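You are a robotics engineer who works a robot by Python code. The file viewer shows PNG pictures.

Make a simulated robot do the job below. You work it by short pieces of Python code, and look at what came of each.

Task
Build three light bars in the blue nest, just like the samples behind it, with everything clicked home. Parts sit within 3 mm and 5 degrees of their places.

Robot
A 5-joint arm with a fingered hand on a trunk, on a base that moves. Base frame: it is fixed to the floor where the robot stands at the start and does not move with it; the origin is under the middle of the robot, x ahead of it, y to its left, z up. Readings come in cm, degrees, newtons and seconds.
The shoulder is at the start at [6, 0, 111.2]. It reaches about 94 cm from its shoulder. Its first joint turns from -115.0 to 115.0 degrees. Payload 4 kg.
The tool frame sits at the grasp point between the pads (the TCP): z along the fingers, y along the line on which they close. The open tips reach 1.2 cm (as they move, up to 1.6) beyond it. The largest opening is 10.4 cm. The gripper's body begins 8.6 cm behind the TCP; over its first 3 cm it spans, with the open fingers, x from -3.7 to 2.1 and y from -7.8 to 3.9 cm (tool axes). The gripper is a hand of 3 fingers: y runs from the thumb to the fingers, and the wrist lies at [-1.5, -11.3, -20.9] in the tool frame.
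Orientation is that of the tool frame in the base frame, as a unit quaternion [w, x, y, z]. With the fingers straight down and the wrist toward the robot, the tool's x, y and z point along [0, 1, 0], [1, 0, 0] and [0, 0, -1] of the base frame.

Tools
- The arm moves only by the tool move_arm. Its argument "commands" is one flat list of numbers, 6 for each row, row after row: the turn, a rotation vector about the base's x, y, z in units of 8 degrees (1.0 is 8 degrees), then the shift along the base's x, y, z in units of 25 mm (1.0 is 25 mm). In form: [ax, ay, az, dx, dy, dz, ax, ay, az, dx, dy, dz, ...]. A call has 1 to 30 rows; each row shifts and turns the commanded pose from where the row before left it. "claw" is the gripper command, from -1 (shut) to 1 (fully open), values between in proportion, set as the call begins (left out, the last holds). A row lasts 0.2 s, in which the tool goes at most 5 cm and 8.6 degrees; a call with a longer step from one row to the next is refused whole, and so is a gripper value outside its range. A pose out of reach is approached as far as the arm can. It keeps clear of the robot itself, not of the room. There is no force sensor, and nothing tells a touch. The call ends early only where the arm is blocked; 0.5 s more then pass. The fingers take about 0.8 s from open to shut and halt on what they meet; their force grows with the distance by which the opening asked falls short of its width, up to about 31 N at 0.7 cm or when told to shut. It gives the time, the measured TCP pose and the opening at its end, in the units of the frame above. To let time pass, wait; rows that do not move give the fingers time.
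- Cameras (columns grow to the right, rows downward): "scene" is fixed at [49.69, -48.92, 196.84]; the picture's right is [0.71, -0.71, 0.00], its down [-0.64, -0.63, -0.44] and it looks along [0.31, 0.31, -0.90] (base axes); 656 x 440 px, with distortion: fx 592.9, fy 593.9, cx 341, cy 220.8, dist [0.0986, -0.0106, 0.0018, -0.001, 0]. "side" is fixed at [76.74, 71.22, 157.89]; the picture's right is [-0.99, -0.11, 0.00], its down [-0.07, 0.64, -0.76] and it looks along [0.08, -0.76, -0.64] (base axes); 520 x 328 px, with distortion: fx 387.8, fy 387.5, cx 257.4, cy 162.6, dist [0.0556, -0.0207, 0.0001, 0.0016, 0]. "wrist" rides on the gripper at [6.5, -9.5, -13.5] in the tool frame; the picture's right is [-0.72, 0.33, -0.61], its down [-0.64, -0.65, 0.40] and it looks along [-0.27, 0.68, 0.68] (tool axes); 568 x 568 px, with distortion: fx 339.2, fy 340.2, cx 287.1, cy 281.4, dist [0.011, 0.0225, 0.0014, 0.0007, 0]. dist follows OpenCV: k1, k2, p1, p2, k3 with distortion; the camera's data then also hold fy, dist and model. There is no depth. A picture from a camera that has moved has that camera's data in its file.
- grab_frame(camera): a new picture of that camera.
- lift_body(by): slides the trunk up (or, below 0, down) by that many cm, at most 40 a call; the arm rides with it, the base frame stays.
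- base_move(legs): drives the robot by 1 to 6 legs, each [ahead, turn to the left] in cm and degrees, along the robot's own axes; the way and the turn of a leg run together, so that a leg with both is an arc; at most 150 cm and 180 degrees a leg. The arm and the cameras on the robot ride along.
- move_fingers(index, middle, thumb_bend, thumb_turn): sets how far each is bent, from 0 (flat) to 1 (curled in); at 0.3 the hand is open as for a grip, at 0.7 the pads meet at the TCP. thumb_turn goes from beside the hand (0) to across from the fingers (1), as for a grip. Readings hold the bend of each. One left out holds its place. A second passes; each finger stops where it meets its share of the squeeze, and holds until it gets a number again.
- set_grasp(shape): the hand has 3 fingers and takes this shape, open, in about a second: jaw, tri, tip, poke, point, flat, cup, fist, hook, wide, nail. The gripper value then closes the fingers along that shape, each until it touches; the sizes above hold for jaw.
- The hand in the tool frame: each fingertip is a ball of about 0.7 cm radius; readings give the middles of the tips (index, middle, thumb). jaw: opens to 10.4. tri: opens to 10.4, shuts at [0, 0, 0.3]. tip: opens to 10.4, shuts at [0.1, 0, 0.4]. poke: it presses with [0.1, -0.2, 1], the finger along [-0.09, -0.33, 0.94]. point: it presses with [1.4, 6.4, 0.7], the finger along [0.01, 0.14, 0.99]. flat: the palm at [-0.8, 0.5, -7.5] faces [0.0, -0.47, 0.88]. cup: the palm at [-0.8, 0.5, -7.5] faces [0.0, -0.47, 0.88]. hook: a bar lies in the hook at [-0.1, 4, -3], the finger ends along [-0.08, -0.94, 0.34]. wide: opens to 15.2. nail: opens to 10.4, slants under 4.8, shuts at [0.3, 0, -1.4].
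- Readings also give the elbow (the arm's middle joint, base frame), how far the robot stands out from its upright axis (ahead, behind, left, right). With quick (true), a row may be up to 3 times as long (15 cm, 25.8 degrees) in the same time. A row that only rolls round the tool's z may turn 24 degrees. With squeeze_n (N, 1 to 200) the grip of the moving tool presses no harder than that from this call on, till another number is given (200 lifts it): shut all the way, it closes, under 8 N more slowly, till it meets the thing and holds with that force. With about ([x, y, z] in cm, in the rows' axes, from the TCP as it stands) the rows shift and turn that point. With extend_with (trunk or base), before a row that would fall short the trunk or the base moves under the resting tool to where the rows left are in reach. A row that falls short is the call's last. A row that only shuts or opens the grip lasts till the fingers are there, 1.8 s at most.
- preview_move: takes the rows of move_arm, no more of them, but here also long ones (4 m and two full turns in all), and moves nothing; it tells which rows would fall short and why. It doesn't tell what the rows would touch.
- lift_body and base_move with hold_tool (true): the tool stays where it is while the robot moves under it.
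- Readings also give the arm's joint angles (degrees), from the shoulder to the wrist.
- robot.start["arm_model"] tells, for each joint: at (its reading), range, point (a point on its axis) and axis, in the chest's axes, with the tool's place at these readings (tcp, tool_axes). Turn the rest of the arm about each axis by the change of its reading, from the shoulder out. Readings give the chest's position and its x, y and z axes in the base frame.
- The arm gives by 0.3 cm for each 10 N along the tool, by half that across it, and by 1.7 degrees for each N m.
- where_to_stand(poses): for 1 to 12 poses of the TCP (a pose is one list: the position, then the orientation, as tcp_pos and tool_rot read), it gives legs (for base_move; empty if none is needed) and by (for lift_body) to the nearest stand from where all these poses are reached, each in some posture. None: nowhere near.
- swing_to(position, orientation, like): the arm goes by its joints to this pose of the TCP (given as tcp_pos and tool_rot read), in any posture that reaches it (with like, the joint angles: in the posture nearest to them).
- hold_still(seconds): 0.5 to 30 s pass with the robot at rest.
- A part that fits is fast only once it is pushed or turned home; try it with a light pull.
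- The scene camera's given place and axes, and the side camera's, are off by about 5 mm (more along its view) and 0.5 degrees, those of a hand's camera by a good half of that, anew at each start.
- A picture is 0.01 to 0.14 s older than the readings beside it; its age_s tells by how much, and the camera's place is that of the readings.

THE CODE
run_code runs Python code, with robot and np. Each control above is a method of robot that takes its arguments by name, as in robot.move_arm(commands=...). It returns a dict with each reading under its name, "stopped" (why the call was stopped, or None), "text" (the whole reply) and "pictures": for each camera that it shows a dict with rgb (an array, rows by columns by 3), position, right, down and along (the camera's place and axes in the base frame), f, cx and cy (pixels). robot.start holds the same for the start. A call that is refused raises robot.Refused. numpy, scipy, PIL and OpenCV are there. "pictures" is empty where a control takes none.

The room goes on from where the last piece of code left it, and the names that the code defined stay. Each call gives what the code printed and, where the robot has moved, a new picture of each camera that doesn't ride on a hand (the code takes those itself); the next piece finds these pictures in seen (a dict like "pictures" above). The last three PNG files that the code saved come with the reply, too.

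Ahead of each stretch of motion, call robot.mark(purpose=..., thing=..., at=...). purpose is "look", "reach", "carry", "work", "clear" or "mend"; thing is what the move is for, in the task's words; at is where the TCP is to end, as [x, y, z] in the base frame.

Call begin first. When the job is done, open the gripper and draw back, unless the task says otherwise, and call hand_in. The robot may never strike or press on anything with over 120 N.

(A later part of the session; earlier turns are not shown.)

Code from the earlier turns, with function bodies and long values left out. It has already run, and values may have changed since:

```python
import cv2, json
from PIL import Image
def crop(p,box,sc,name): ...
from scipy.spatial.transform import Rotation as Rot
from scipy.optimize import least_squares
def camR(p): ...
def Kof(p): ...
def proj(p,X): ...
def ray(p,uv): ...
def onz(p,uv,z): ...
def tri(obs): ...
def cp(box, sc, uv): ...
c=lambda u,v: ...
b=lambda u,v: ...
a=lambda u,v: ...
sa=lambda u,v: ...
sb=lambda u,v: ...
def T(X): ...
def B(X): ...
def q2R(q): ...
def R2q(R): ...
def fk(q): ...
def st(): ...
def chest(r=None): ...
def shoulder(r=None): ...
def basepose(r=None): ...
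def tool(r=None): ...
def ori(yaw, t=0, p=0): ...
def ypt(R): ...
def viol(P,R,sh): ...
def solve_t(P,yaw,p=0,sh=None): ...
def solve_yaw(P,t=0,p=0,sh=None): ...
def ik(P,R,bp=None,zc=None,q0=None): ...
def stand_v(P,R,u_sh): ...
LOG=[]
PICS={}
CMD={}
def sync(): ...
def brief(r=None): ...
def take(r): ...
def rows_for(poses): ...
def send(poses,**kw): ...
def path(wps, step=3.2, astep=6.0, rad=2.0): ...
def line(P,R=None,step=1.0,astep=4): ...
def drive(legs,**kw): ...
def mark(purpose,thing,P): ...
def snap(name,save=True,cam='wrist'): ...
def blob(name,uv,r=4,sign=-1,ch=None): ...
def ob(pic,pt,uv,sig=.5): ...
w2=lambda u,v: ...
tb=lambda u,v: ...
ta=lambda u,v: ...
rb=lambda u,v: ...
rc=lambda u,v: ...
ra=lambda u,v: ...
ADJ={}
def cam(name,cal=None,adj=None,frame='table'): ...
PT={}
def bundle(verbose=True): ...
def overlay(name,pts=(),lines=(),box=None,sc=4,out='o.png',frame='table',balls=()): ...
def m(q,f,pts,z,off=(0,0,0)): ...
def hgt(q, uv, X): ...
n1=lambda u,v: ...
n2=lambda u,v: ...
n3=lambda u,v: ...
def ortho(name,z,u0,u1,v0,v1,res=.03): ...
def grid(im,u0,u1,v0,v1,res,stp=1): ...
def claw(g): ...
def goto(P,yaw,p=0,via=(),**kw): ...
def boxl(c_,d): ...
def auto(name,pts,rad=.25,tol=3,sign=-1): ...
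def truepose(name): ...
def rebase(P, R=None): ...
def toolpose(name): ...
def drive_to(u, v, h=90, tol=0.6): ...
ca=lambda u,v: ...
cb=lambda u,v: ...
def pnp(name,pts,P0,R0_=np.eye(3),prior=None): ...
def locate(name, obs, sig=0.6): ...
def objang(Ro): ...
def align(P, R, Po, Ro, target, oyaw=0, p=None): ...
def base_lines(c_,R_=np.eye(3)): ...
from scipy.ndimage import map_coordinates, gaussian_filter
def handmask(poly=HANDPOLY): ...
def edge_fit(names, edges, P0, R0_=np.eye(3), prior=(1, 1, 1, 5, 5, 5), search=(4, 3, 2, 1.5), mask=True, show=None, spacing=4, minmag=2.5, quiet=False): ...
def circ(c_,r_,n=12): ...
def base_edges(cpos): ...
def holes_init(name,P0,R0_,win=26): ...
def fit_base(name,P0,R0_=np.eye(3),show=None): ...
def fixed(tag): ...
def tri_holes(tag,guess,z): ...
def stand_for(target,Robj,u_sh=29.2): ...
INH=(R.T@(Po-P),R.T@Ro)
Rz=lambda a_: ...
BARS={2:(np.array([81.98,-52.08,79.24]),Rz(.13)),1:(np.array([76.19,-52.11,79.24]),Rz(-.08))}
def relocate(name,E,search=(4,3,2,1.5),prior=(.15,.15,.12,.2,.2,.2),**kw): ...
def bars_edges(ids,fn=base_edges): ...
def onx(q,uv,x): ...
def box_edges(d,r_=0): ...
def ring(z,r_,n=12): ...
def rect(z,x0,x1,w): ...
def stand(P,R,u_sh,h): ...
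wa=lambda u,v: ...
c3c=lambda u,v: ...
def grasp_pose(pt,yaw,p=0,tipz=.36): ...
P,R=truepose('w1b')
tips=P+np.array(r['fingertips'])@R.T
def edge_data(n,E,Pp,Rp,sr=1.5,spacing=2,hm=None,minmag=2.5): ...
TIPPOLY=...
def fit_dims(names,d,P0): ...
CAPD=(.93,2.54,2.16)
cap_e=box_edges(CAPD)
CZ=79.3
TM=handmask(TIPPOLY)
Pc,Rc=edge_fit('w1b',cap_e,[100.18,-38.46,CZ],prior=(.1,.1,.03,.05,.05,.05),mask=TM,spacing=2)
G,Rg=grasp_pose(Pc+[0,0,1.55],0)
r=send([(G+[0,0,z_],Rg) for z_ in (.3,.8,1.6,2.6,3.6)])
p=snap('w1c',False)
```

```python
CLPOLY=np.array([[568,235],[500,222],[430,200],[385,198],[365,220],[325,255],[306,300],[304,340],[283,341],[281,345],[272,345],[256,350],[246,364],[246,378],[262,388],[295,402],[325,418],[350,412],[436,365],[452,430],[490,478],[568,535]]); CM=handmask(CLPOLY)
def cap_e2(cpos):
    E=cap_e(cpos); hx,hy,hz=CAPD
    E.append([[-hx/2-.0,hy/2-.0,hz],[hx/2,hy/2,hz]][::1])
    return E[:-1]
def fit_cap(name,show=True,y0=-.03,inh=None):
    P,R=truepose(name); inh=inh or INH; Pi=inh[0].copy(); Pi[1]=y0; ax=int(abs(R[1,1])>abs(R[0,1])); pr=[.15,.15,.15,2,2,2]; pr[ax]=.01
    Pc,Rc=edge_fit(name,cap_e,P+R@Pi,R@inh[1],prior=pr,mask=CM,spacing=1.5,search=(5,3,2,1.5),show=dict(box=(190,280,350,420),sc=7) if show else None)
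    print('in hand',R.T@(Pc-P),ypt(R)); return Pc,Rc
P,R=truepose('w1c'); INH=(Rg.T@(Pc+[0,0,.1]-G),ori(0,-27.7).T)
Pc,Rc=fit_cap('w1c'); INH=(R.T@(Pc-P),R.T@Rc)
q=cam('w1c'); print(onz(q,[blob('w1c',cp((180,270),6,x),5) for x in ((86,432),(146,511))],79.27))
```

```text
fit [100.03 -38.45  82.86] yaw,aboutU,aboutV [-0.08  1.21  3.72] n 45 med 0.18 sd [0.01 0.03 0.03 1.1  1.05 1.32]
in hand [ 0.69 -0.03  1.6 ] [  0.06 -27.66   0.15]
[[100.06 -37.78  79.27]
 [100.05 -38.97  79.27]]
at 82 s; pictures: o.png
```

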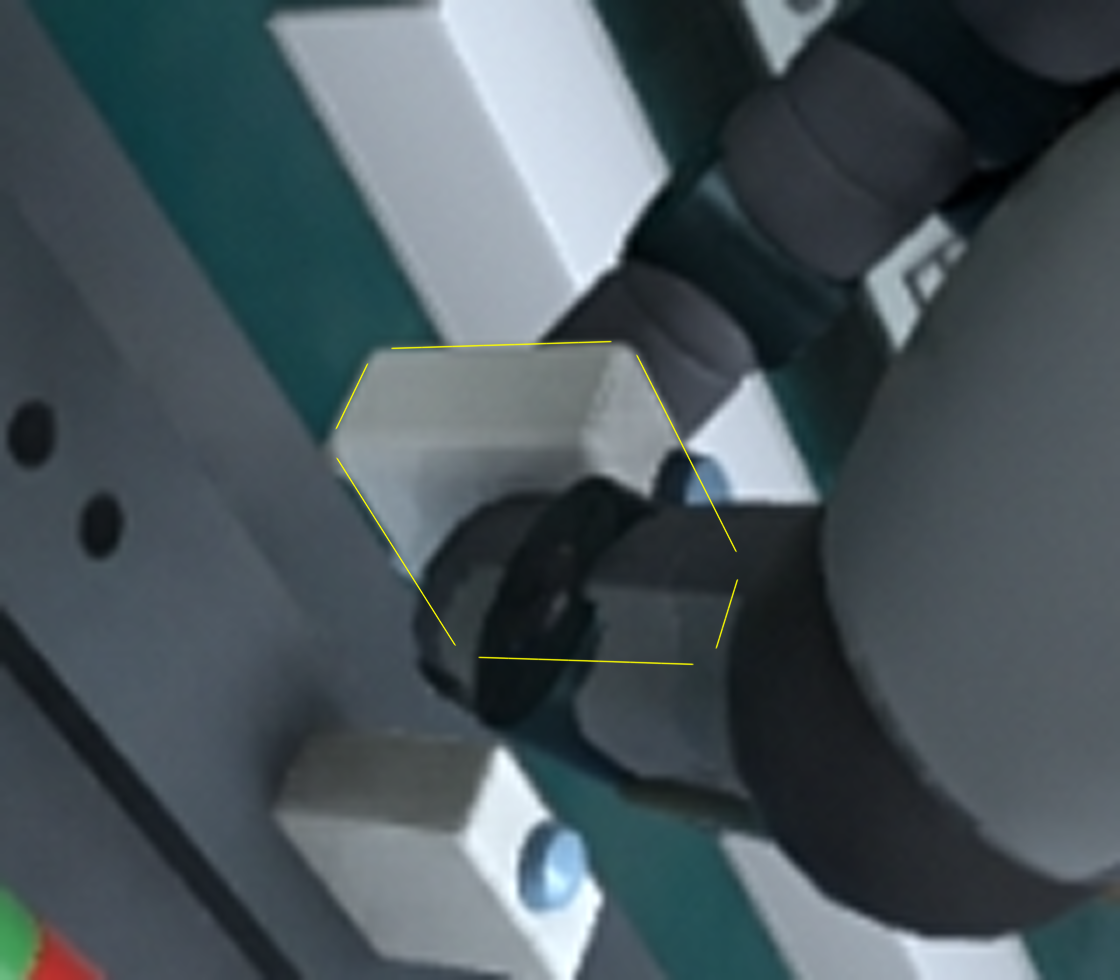

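```python
edge_fit('w1b',cap_e,[100.2,-38.43,79.32],prior=(.01,.15,.15,2,2,2),mask=TM,spacing=1.5)
INH=(np.array([.72,-.03,1.55]),ori(0,-27.7).T)
def bp_map(P,R,b_from,b_to):
    Ra=Rz(b_to[2]-b_from[2]); o0=np.array([b_from[0],b_from[1],0]); o1=np.array([b_to[0],b_to[1],0])
    return o1+Ra@(np.array(P)-o0),Ra@R
def hole(i,end): return BARS[i][0]+BARS[i][1]@np.array([0,14.9*end,0])
def cap_place_pose(i,end,dz):
    Rn=Rz(90)@INH[1].T; return hole(i,end)+[0,0,dz]-Rn@INH[0],Rn
def arc_path(P2,t2,p2=0,zmin=None,step=4.2,astep=7):
    # swing round the shoulder to P2
    sh=shoulder(); a_=CMD['P']-sh; b_=np.array(P2)-sh; t0=ypt(CMD['R'])[1]
    r0,r1=np.hypot(*a_[:2]),np.hypot(*b_[:2]); f0,f1=np.arctan2(a_[1],a_[0]),np.arctan2(b_[1],b_[0]); W=[]
    for x in np.linspace(0,1,7)[1:]:
        rr=r0+(r1-r0)*x; ff=f0+(f1-f0)*x; z=CMD['P'][2]+(P2[2]-CMD['P'][2])*x
        if zmin and x<1: z=max(z,zmin)
        W.append(([sh[0]+rr*np.cos(ff),sh[1]+rr*np.sin(ff),z],t0+(t2-t0)*x,p2))
    return path(W,step=step,astep=astep,rad=6)
Pn,Rn=cap_place_pose(2,1,3.6); b_=stand(Pn,Rn,40,100); print(Pn,ypt(Rn),b_,ik(Pn,Rn,b_))
Pp,Rp=bp_map(Pn,Rn,b_,basepose()); print(Pp,ypt(Rp))
ps=arc_path(Pp,ypt(Rp)[1],zmin=86); print(len(ps),robot.preview_move(commands=rows_for(ps))['text'][:60])
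r=send(ps); assert r['finger_gap']>.6
legs=drive_to(*b_,tol=1.0); print(legs); r=drive(legs)
p=snap('w1d')
```

```text
fit [100.2  -38.43  79.31] yaw,aboutU,aboutV [1.   0.21 0.66] n 47 med 0.12 sd [0.01 0.03 0.02 1.16 0.94 1.02]
[ 81.89 -37.12  84.73] [ 90.  -27.7  -0. ] [  41.04 -108.66  100.  ] (array([ 41.68,  66.64,  58.47,   9.89, -41.11]), np.float64(0.0009451308025082694))
[99.93 47.63 84.73] [ 67.74 -27.7    0.  ]
23 every row is in reach
fingertips at the last pose, as now be
t=87.3 P=[99.69 47.57 84.38] ypt=[ 68.1 -27.5   0.3] err=[-0.24 -0.06 -0.35] gap=0.92 base=[35.01 -3.09 77.74] zc=111.26 stop=None
[[np.float64(-53.26001689429707), np.float64(19.90714347658564)], [np.float64(-53.26001689429707), np.float64(2.352972879120504)]]
t=93.3 P=[ 81.76 -36.96  84.5 ] ypt=[ 90.3 -27.5   0.1] err=[0. 0. 0.] gap=0.93 base=[  41.11 -108.8   100.13] zc=111.14 stop=None
at 93 s; pictures: scene, side, w.png
```

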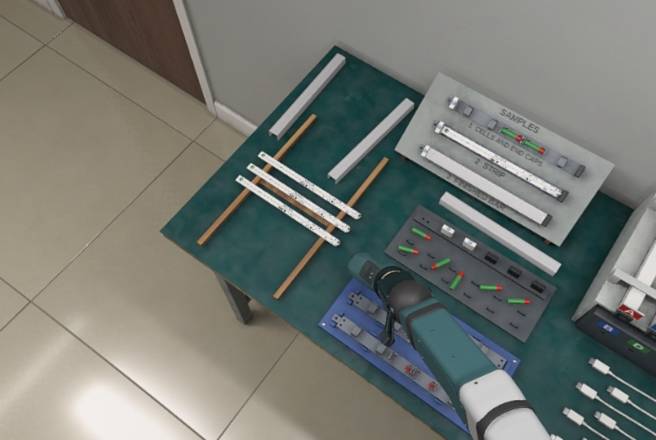

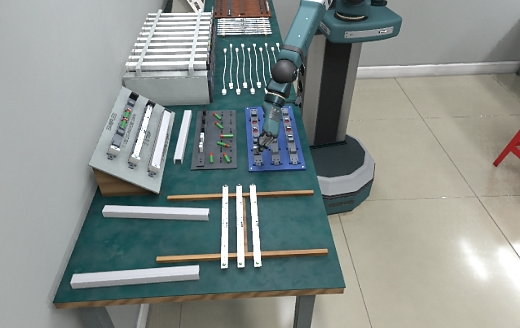

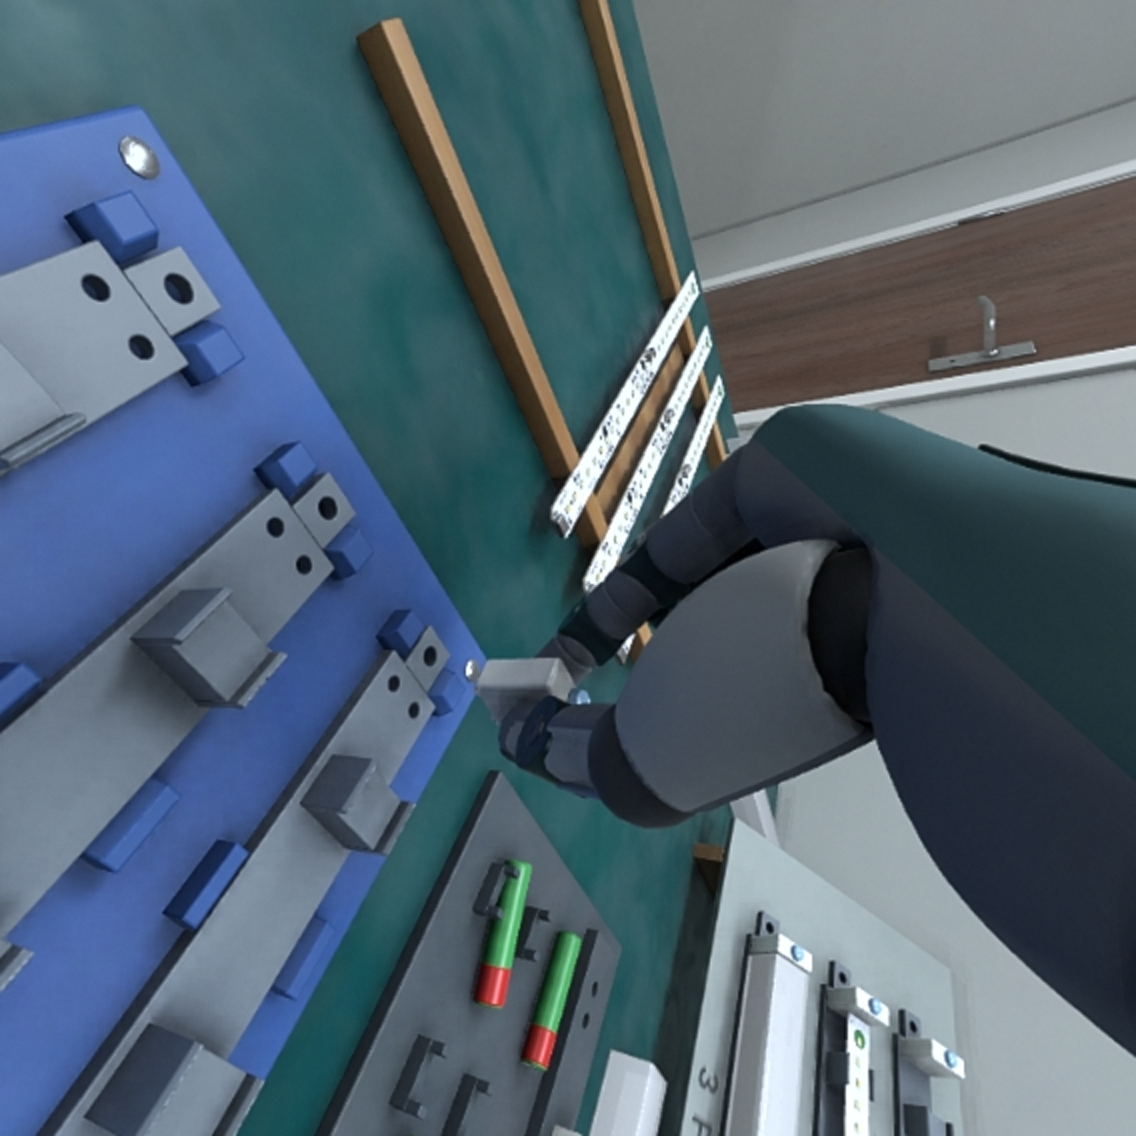

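```python
def end_edges(end):
    def fn(cpos):
        E=[[[1.3,12.9*end,0],[1.3,15.6*end,0],[.75,15.6*end,0]],[[-1.3,12.4*end,0],[-1.3,15.6*end,0],[-.75,15.6*end,0]]]
        for u in (.6,-.6): E.append(circ([u,14.9*end,0],.25))
        if end>0: E.append([[-1.3,12.4,0],[-1.3,9.8,0]]); E.append([[-1.3,7.3,0],[-1.3,0,0]])
        else: E.append([[-.75,-15.6,0],[.75,-15.6,0]])
        return E
    return fn
P,R=relocate('w1d',bars_edges([0,1,2],end_edges(1)),search=(6,4,2,1.5),mask=CM,spacing=2,prior=(.3,.3,.3,.4,.4,.4))
for i in (0,1,2):
    q=cam('w1d'); X=BARS[i][0]+np.array([[.6,14.9,0],[-.6,14.9,0]])@BARS[i][1].T
    print(i,(onz(q,[blob('w1d',uv,(9,6.5,5)[i]) for uv in proj(q,X)],X[0,2])-X).round(3).tolist())
print(proj(cam('w1d'),[PT['sNL'],PT['sFL'],PT['trNL'],PT['trFL']])*2+.5)
Pc,Rc=fit_cap('w1d'); print(hole(2,1))
```

```text
reloc [ 0.11 -0.18  0.07  0.21 -0.14 -0.05]
0 [[-0.012, 0.004, 0.0], [-0.018, 0.009, 0.0]]
1 [[-0.0, 0.001, 0.0], [-0.001, -0.002, 0.0]]
2 [[0.002, -0.004, 0.0], [0.003, -0.002, 0.0]]
[[138.9  155.93]
 [470.96 667.11]
 [500.99 768.97]
 [621.35 945.59]]
fit [ 82.09 -37.19  82.84] yaw,aboutU,aboutV [91.01  0.5   3.74] n 43 med 0.11 sd [0.03 0.01 0.04 1.13 1.14 1.51]
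in hand [ 0.66 -0.03  1.57] [ 90.23 -27.7   -0.07]
[ 81.98 -37.15  79.42]
at 93 s; pictures: o.png
```

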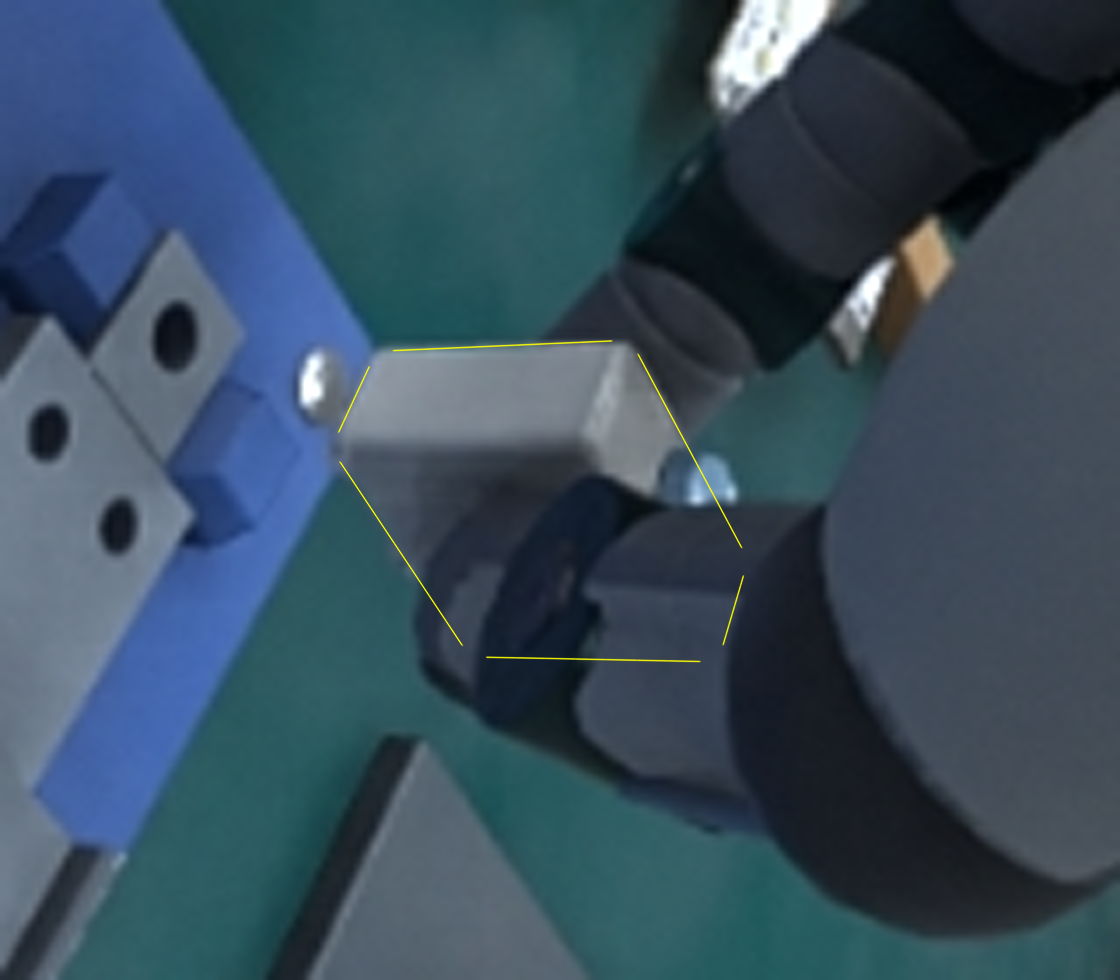

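```python
HP=1.45
def cap_ep(cpos): return [np.array(l)-[0,0,HP] for l in cap_e(cpos+[0,0,HP])]
def fit_cap(name,show=True,y0=-.03):
    global INH
    P,R=truepose(name); Pi=INH[0]+INH[1]@[0,0,HP]; Pi[1]=y0; ax=int(abs(R[1,1])>abs(R[0,1])); pr=[.15,.15,.15,2,2,2]; pr[ax]=.01
    Pc,Rc=edge_fit(name,cap_ep,P+R@Pi,R@INH[1],prior=pr,mask=CM,spacing=1.5,search=(4,3,2,1.5),show=dict(box=(190,280,350,420),sc=7) if show else None)
    Pc=Pc-Rc@[0,0,HP]; print('bottom',Pc,'in hand',R.T@(Pc-P),'tool',P,ypt(R)); return Pc,Rc
def best_pose(Pi,Ri,target,Rtar,w=(1,1,1),R_init=None):
    # feasible tool pose that puts the point Pi (tool frame) at target, with the part's axes nearest to Rtar
    R_init=Rtar@Ri.T if R_init is None else R_init; sh=shoulder()
    def f(x):
        Rn=Rot.from_rotvec(np.radians(x)).as_matrix()@R_init
        return np.r_[np.array(w)*Rot.from_matrix(Rtar.T@Rn@Ri).as_rotvec(degrees=True),3000*viol(np.array(target)-Rn@Pi,Rn,sh)]
    o=least_squares(f,np.zeros(3)); Rn=Rot.from_rotvec(np.radians(o.x)).as_matrix()@R_init
    print('left over',o.fun[:3]/np.array(w),'tool',ypt(Rn)); return np.array(target)-Rn@Pi,Rn
Pc,Rc=fit_cap('w1d',False); INH=(R.T@(Pc-P),R.T@Rc@Rot.from_euler('zxy',[-1,-.2,-.66],degrees=True).as_matrix())
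rebase(P,R)
Pn,Rn=best_pose(INH[0]+INH[1]@[0,0,-.2],INH[1],hole(2,1)+[0,0,.65],Rz(90))
r=send(line(Pn+[0,0,.5],Rn,step=1.1)+[(Pn,Rn)])
p=snap('w1e',False)
P,R=relocate('w1e',bars_edges([0,1,2],end_edges(1)),search=(6,4,2,1.5),mask=CM,spacing=2,prior=(.3,.3,.3,.4,.4,.4))
Pc,Rc=fit_cap('w1e'); print('peg err',Pc+Rc@[0,0,-.2]-hole(2,1))
```

```text
fit [ 82.01 -37.19  84.37] yaw,aboutU,aboutV [90.39 -0.27  2.92] n 43 med 0.09 sd [0.03 0.01 0.02 0.78 0.92 1.45]
bottom [ 82.01 -37.27  82.93] in hand [ 0.69 -0.11  1.46] tool [ 81.94 -37.16  84.54] [ 90.23 -27.7   -0.07]
left over [-1.05  0.65 -1.2 ] tool [ 88.8  -28.26  -1.91]
t=94.1 P=[ 81.85 -36.79  81.85] ypt=[ 89.1 -28.1  -1.5] err=[-0.04  0.3  -0.04] gap=0.83 base=[  41.19 -108.6   100.15] zc=111.18 stop=None
reloc [ 0.07 -0.2   0.04  0.19 -0.13  0.04]
fit [ 82.04 -37.08  81.62] yaw,aboutU,aboutV [86.84  1.31  1.02] n 46 med 0.19 sd [0.02 0.01 0.02 0.76 1.07 1.64]
bottom [ 82.01 -37.11  80.17] in hand [ 0.76 -0.1   1.51] tool [ 81.96 -37.06  81.86] [ 89.03 -28.26  -1.79]
peg err [0.03 0.04 0.55]
at 94 s; pictures: scene, side, o.png
```

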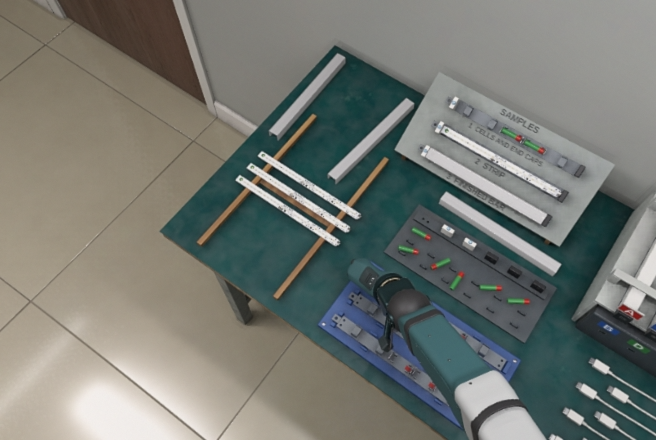

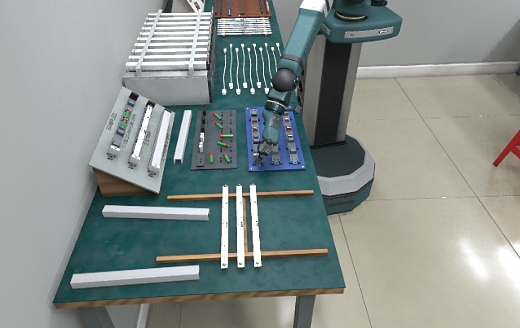

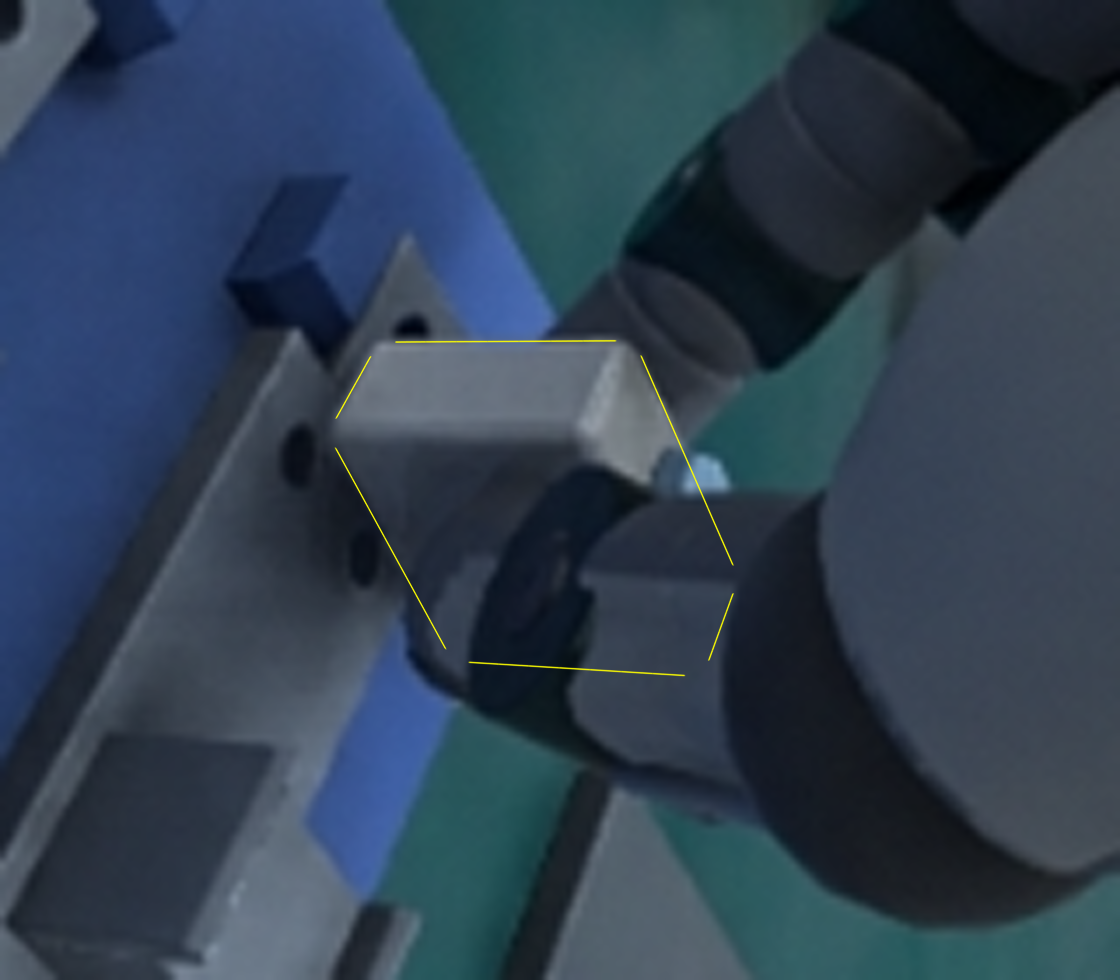

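```python
mark('work','white end cap',P-[0,0,.9])
rebase(P,R); Pn=P+[-.03,-.04,0]; Rn=R
r=send([(Pn-[0,0,z_],Rn) for z_ in (.2,.4,.6,.8)]); print(r['fingertips'])
p=snap('w1f',False)
P,R=relocate('w1f',bars_edges([0,1,2],end_edges(1)),search=(6,4,2,1.5),mask=CM,spacing=2,prior=(.3,.3,.3,.4,.4,.4))
Pc,Rc=fit_cap('w1f'); print('err',Pc-hole(2,1),'lag',P-CMD['P']); crop(p,(190,280,350,420),7,'a.png')
```

```text
t=95.1 P=[ 81.66 -36.76  81.69] ypt=[ 89.2 -28.4  -1.7] err=[-0.27  0.33  0.63] gap=0.84 base=[  41.09 -108.64  100.15] zc=111.16 stop=None
[[0.07, 0.92, 0.32], [-0.88, -0.16, -5.96], [0.04, -1.0, 0.2]]
reloc [ 0.2  -0.19  0.01  0.21 -0.01 -0.02]
fit [ 82.01 -36.98  81.56] yaw,aboutU,aboutV [87.25  0.35  1.57] n 46 med 0.15 sd [0.03 0.01 0.02 0.75 0.94 1.64]
bottom [ 82.   -37.02  80.11] in hand [ 0.69 -0.11  1.4 ] tool [ 81.95 -36.95  81.68] [ 88.93 -28.38  -2.06]
err [0.02 0.13 0.69] lag [0.02 0.14 0.62]
at 95 s; pictures: scene, side, o.png, a.png
```

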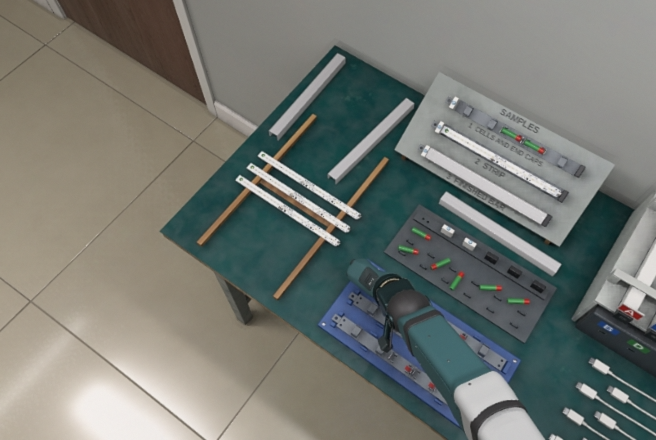

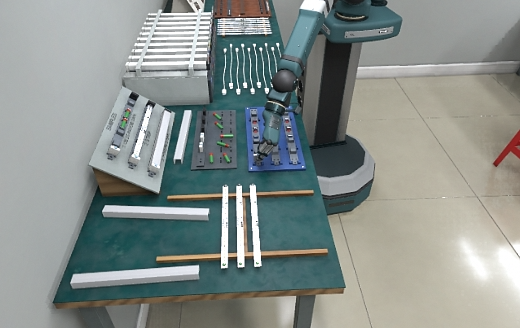

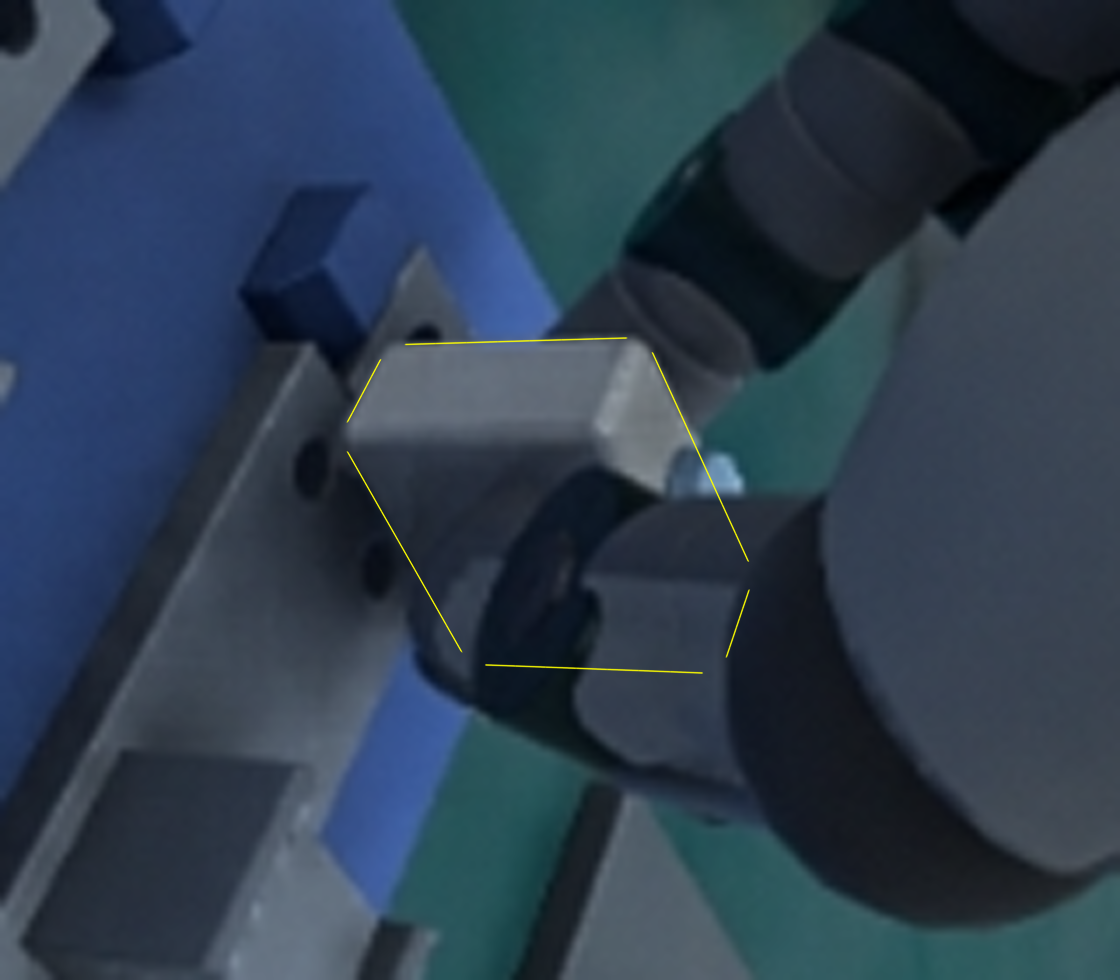

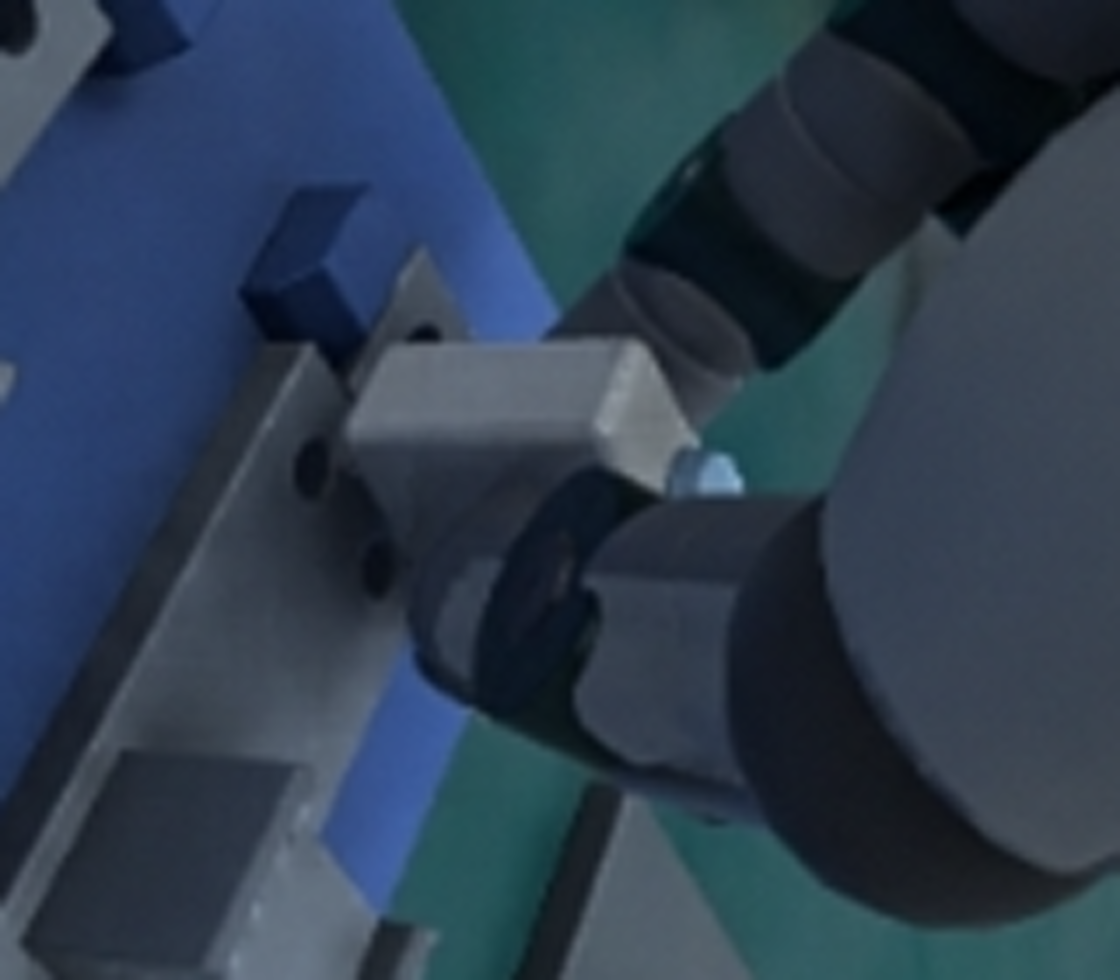

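```python
print(st()['text'])
def gam(name,box,sc,out,g=.55):
    im=(255*(PICS[name]['rgb']/255.)**g).astype(np.uint8); x0,y0,x1,y1=box; c_=im[y0:y1,x0:x1].astype(float); lo,hi=np.percentile(c_,[.5,99]); c_=np.clip((c_-lo)/(hi-lo)*255,0,255).astype(np.uint8)
    Image.fromarray(cv2.resize(c_,None,fx=sc,fy=sc,interpolation=cv2.INTER_CUBIC)).save(out)
gam('w1f',(215,315,285,385),14,'a.png')
Image.fromarray(cv2.resize(p['rgb'],None,fx=2,fy=2,interpolation=cv2.INTER_CUBIC)).save('w.png')
fixed('f3'); crop(PICS['f3side'],(235,110,305,180),14,'b.png')
```

```text
clock: 95.1
tcp_pos: [86.57, -22.93, 81.69]
tool_rot: [0.243, -0.076, 0.966, 0.033]
finger_gap: 0.84
shape: tip
bend: [0.69, 1.0, 0.67, 1.0]
fingertips: [[0.07, 0.92, 0.32], [-0.88, -0.16, -5.96], [0.04, -1.0, 0.2]]
joint angles: [41.6, 70.0, 0.0, 57.9, 0.0, 5.5, -40.7]
elbow: [68.82, -63.67, 119.17]
joints allow a turn about the tool's z of: [0.0, 0.0]
trunk travel left (down, up): [-62.5, 36.5]
robot x, y, heading: [58.61, -100.4, 109.3]
stands out: [68.3, 28.6, 32.6, 54.0]
chest position: [58.28, -100.47, 111.16]
chest axes: [[-0.3346, 0.9424, 0.0008], [-0.9424, -0.3346, -0.0007], [-0.0004, -0.001, 1.0]]
at 95 s; pictures: a.png, w.png, b.png
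```

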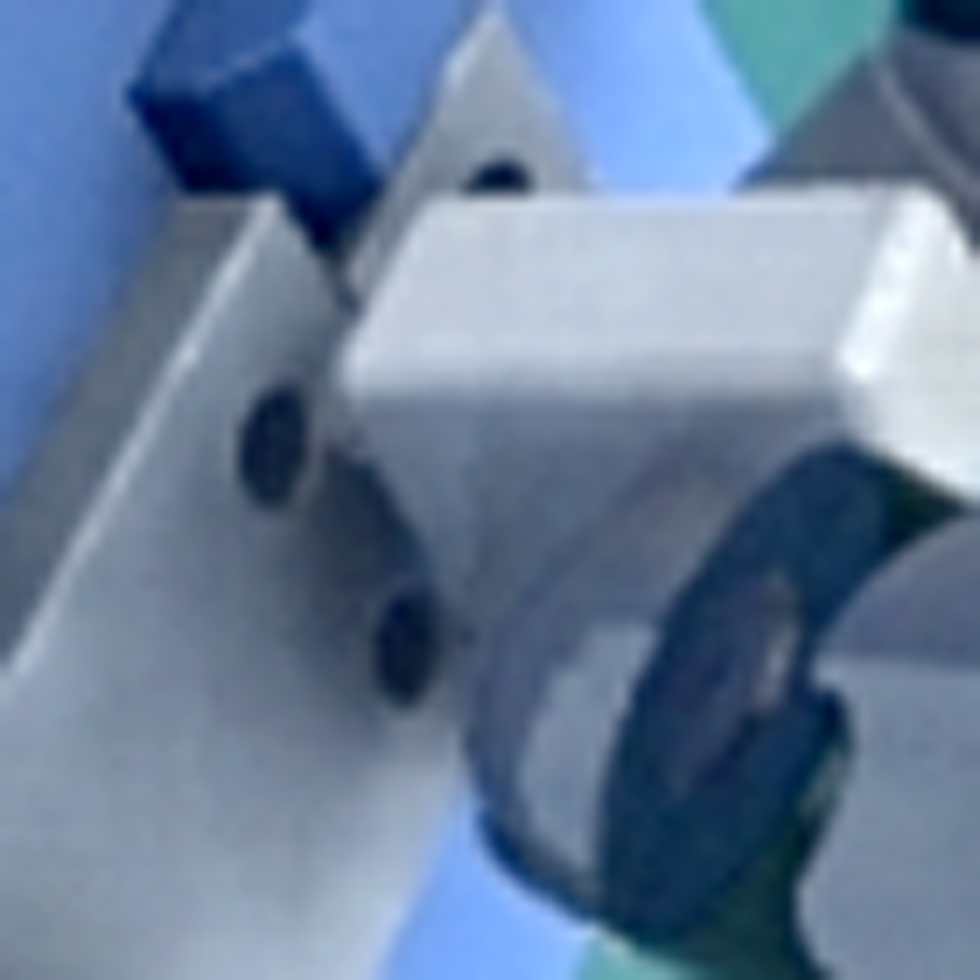

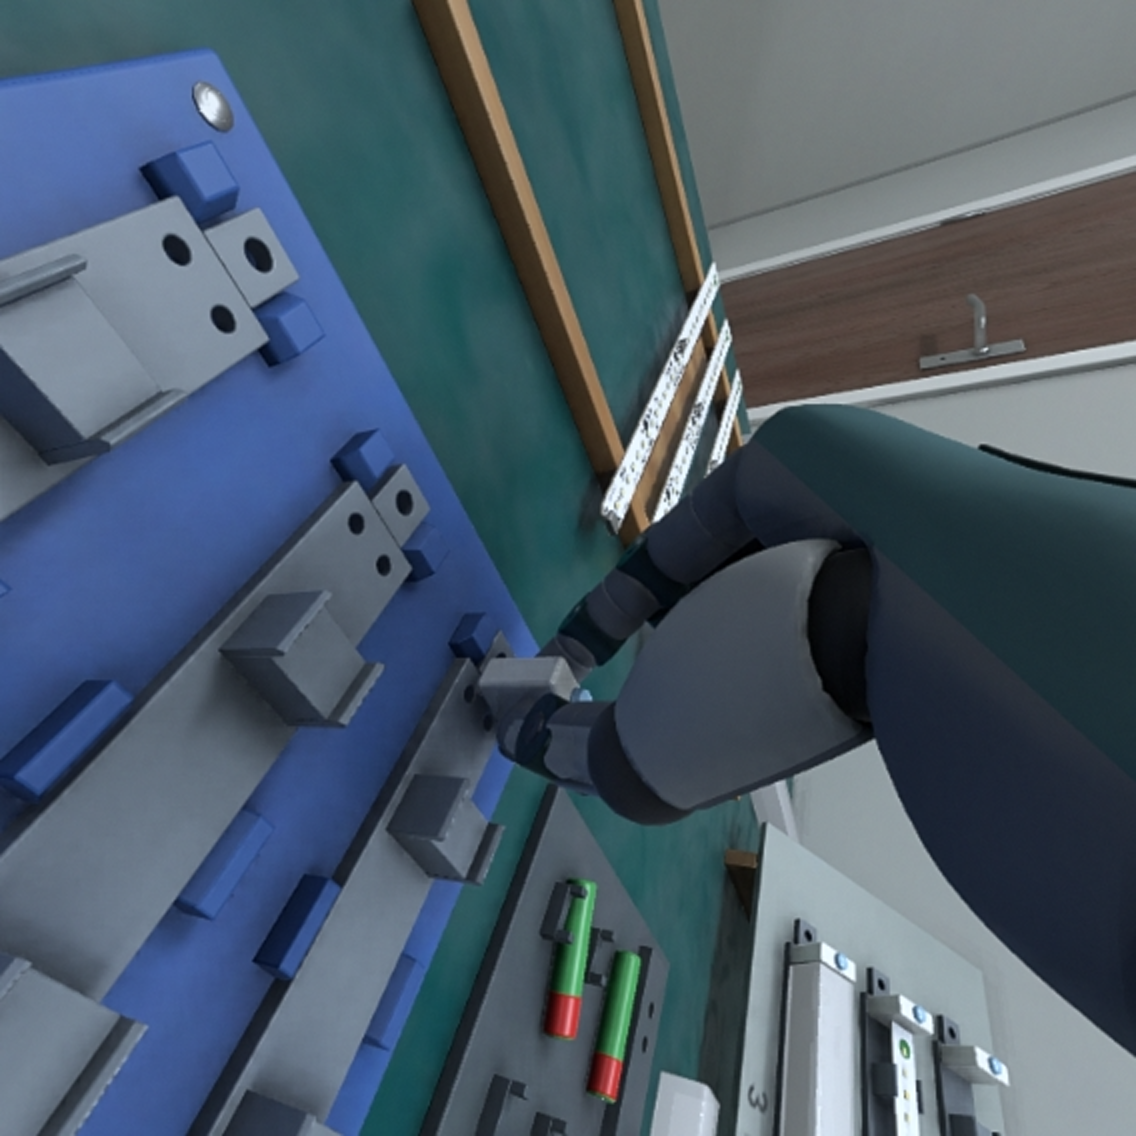

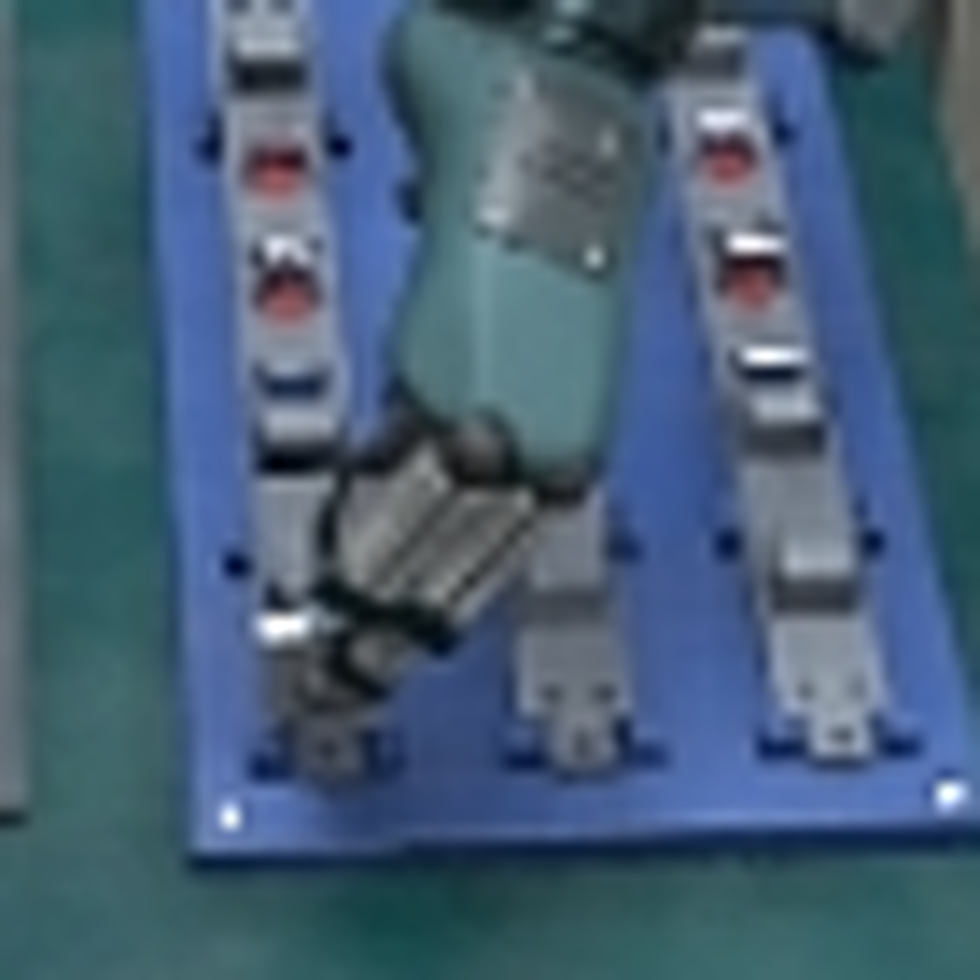

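```python
for L in LOG[-6:]: print(L['clock'],L['chest axes'],L['joint angles'],L['tcp_pos'])
def peg_lines(Pc,Rc,ln,r_=.2): return [Pc+np.array(circ([0,y,-ln],r_))@Rc.T for y in (.6,-.6)]
PICS['w1f_g']=dict(PICS['w1f']); im=(255*(PICS['w1f']['rgb']/255.)**.55); PICS['w1f_g']['rgb']=np.clip((im-60)*2,0,255).astype(np.uint8); ADJ['w1f_g']=ADJ['w1f']
overlay('w1f_g',lines=peg_lines(Pc,Rc,.35)+peg_lines(Pc,Rc,.65),box=(215,315,285,385),sc=14,out='a.png')
overlay('f3side',lines=[Pc+np.array(l)@Rc.T for l in boxl([0,0,1.08],CAPD)]+bars_edges([2],end_edges(1)),box=(240,135,280,175),sc=24,out='b.png')
gam('w1d',(215,315,285,385),14,'c.png',.7)
```

```text
80.6 [[0.0498, 0.9988, 0.0001], [-0.9988, 0.0498, 0.0002], [0.0002, -0.0001, 1.0]] [109.5, 66.9, 0.0, 64.6, 0.0, 3.5, -41.2] [105.04, -21.35, 81.0]
82.1 [[0.0499, 0.9988, 0.0001], [-0.9988, 0.0499, 0.0002], [0.0002, -0.0001, 1.0]] [109.5, 62.7, 0.0, 66.5, 0.0, 5.9, -41.3] [104.96, -21.49, 84.66]
87.3 [[0.0499, 0.9988, -0.0001], [-0.9988, 0.0499, 0.0], [0.0001, 0.0001, 1.0]] [41.6, 66.8, 0.0, 58.3, 0.0, 10.2, -41.1] [90.58, 63.21, 84.38]
93.3 [[-0.3343, 0.9425, 0.0005], [-0.9425, -0.3343, 0.0], [0.0002, -0.0005, 1.0]] [41.6, 66.8, 0.0, 58.3, 0.0, 10.2, -41.2] [86.7, -23.11, 84.5]
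94.1 [[-0.3346, 0.9424, -0.0002], [-0.9424, -0.3346, 0.0002], [0.0001, 0.0002, 1.0]] [41.6, 69.4, 0.0, 58.5, 0.0, 5.7, -40.7] [86.76, -22.93, 81.85]
95.1 [[-0.3346, 0.9424, 0.0008], [-0.9424, -0.3346, -0.0007], [-0.0004, -0.001, 1.0]] [41.6, 70.0, 0.0, 57.9, 0.0, 5.5, -40.7] [86.57, -22.93, 81.69]
at 95 s; pictures: a.png, b.png, c.png
```

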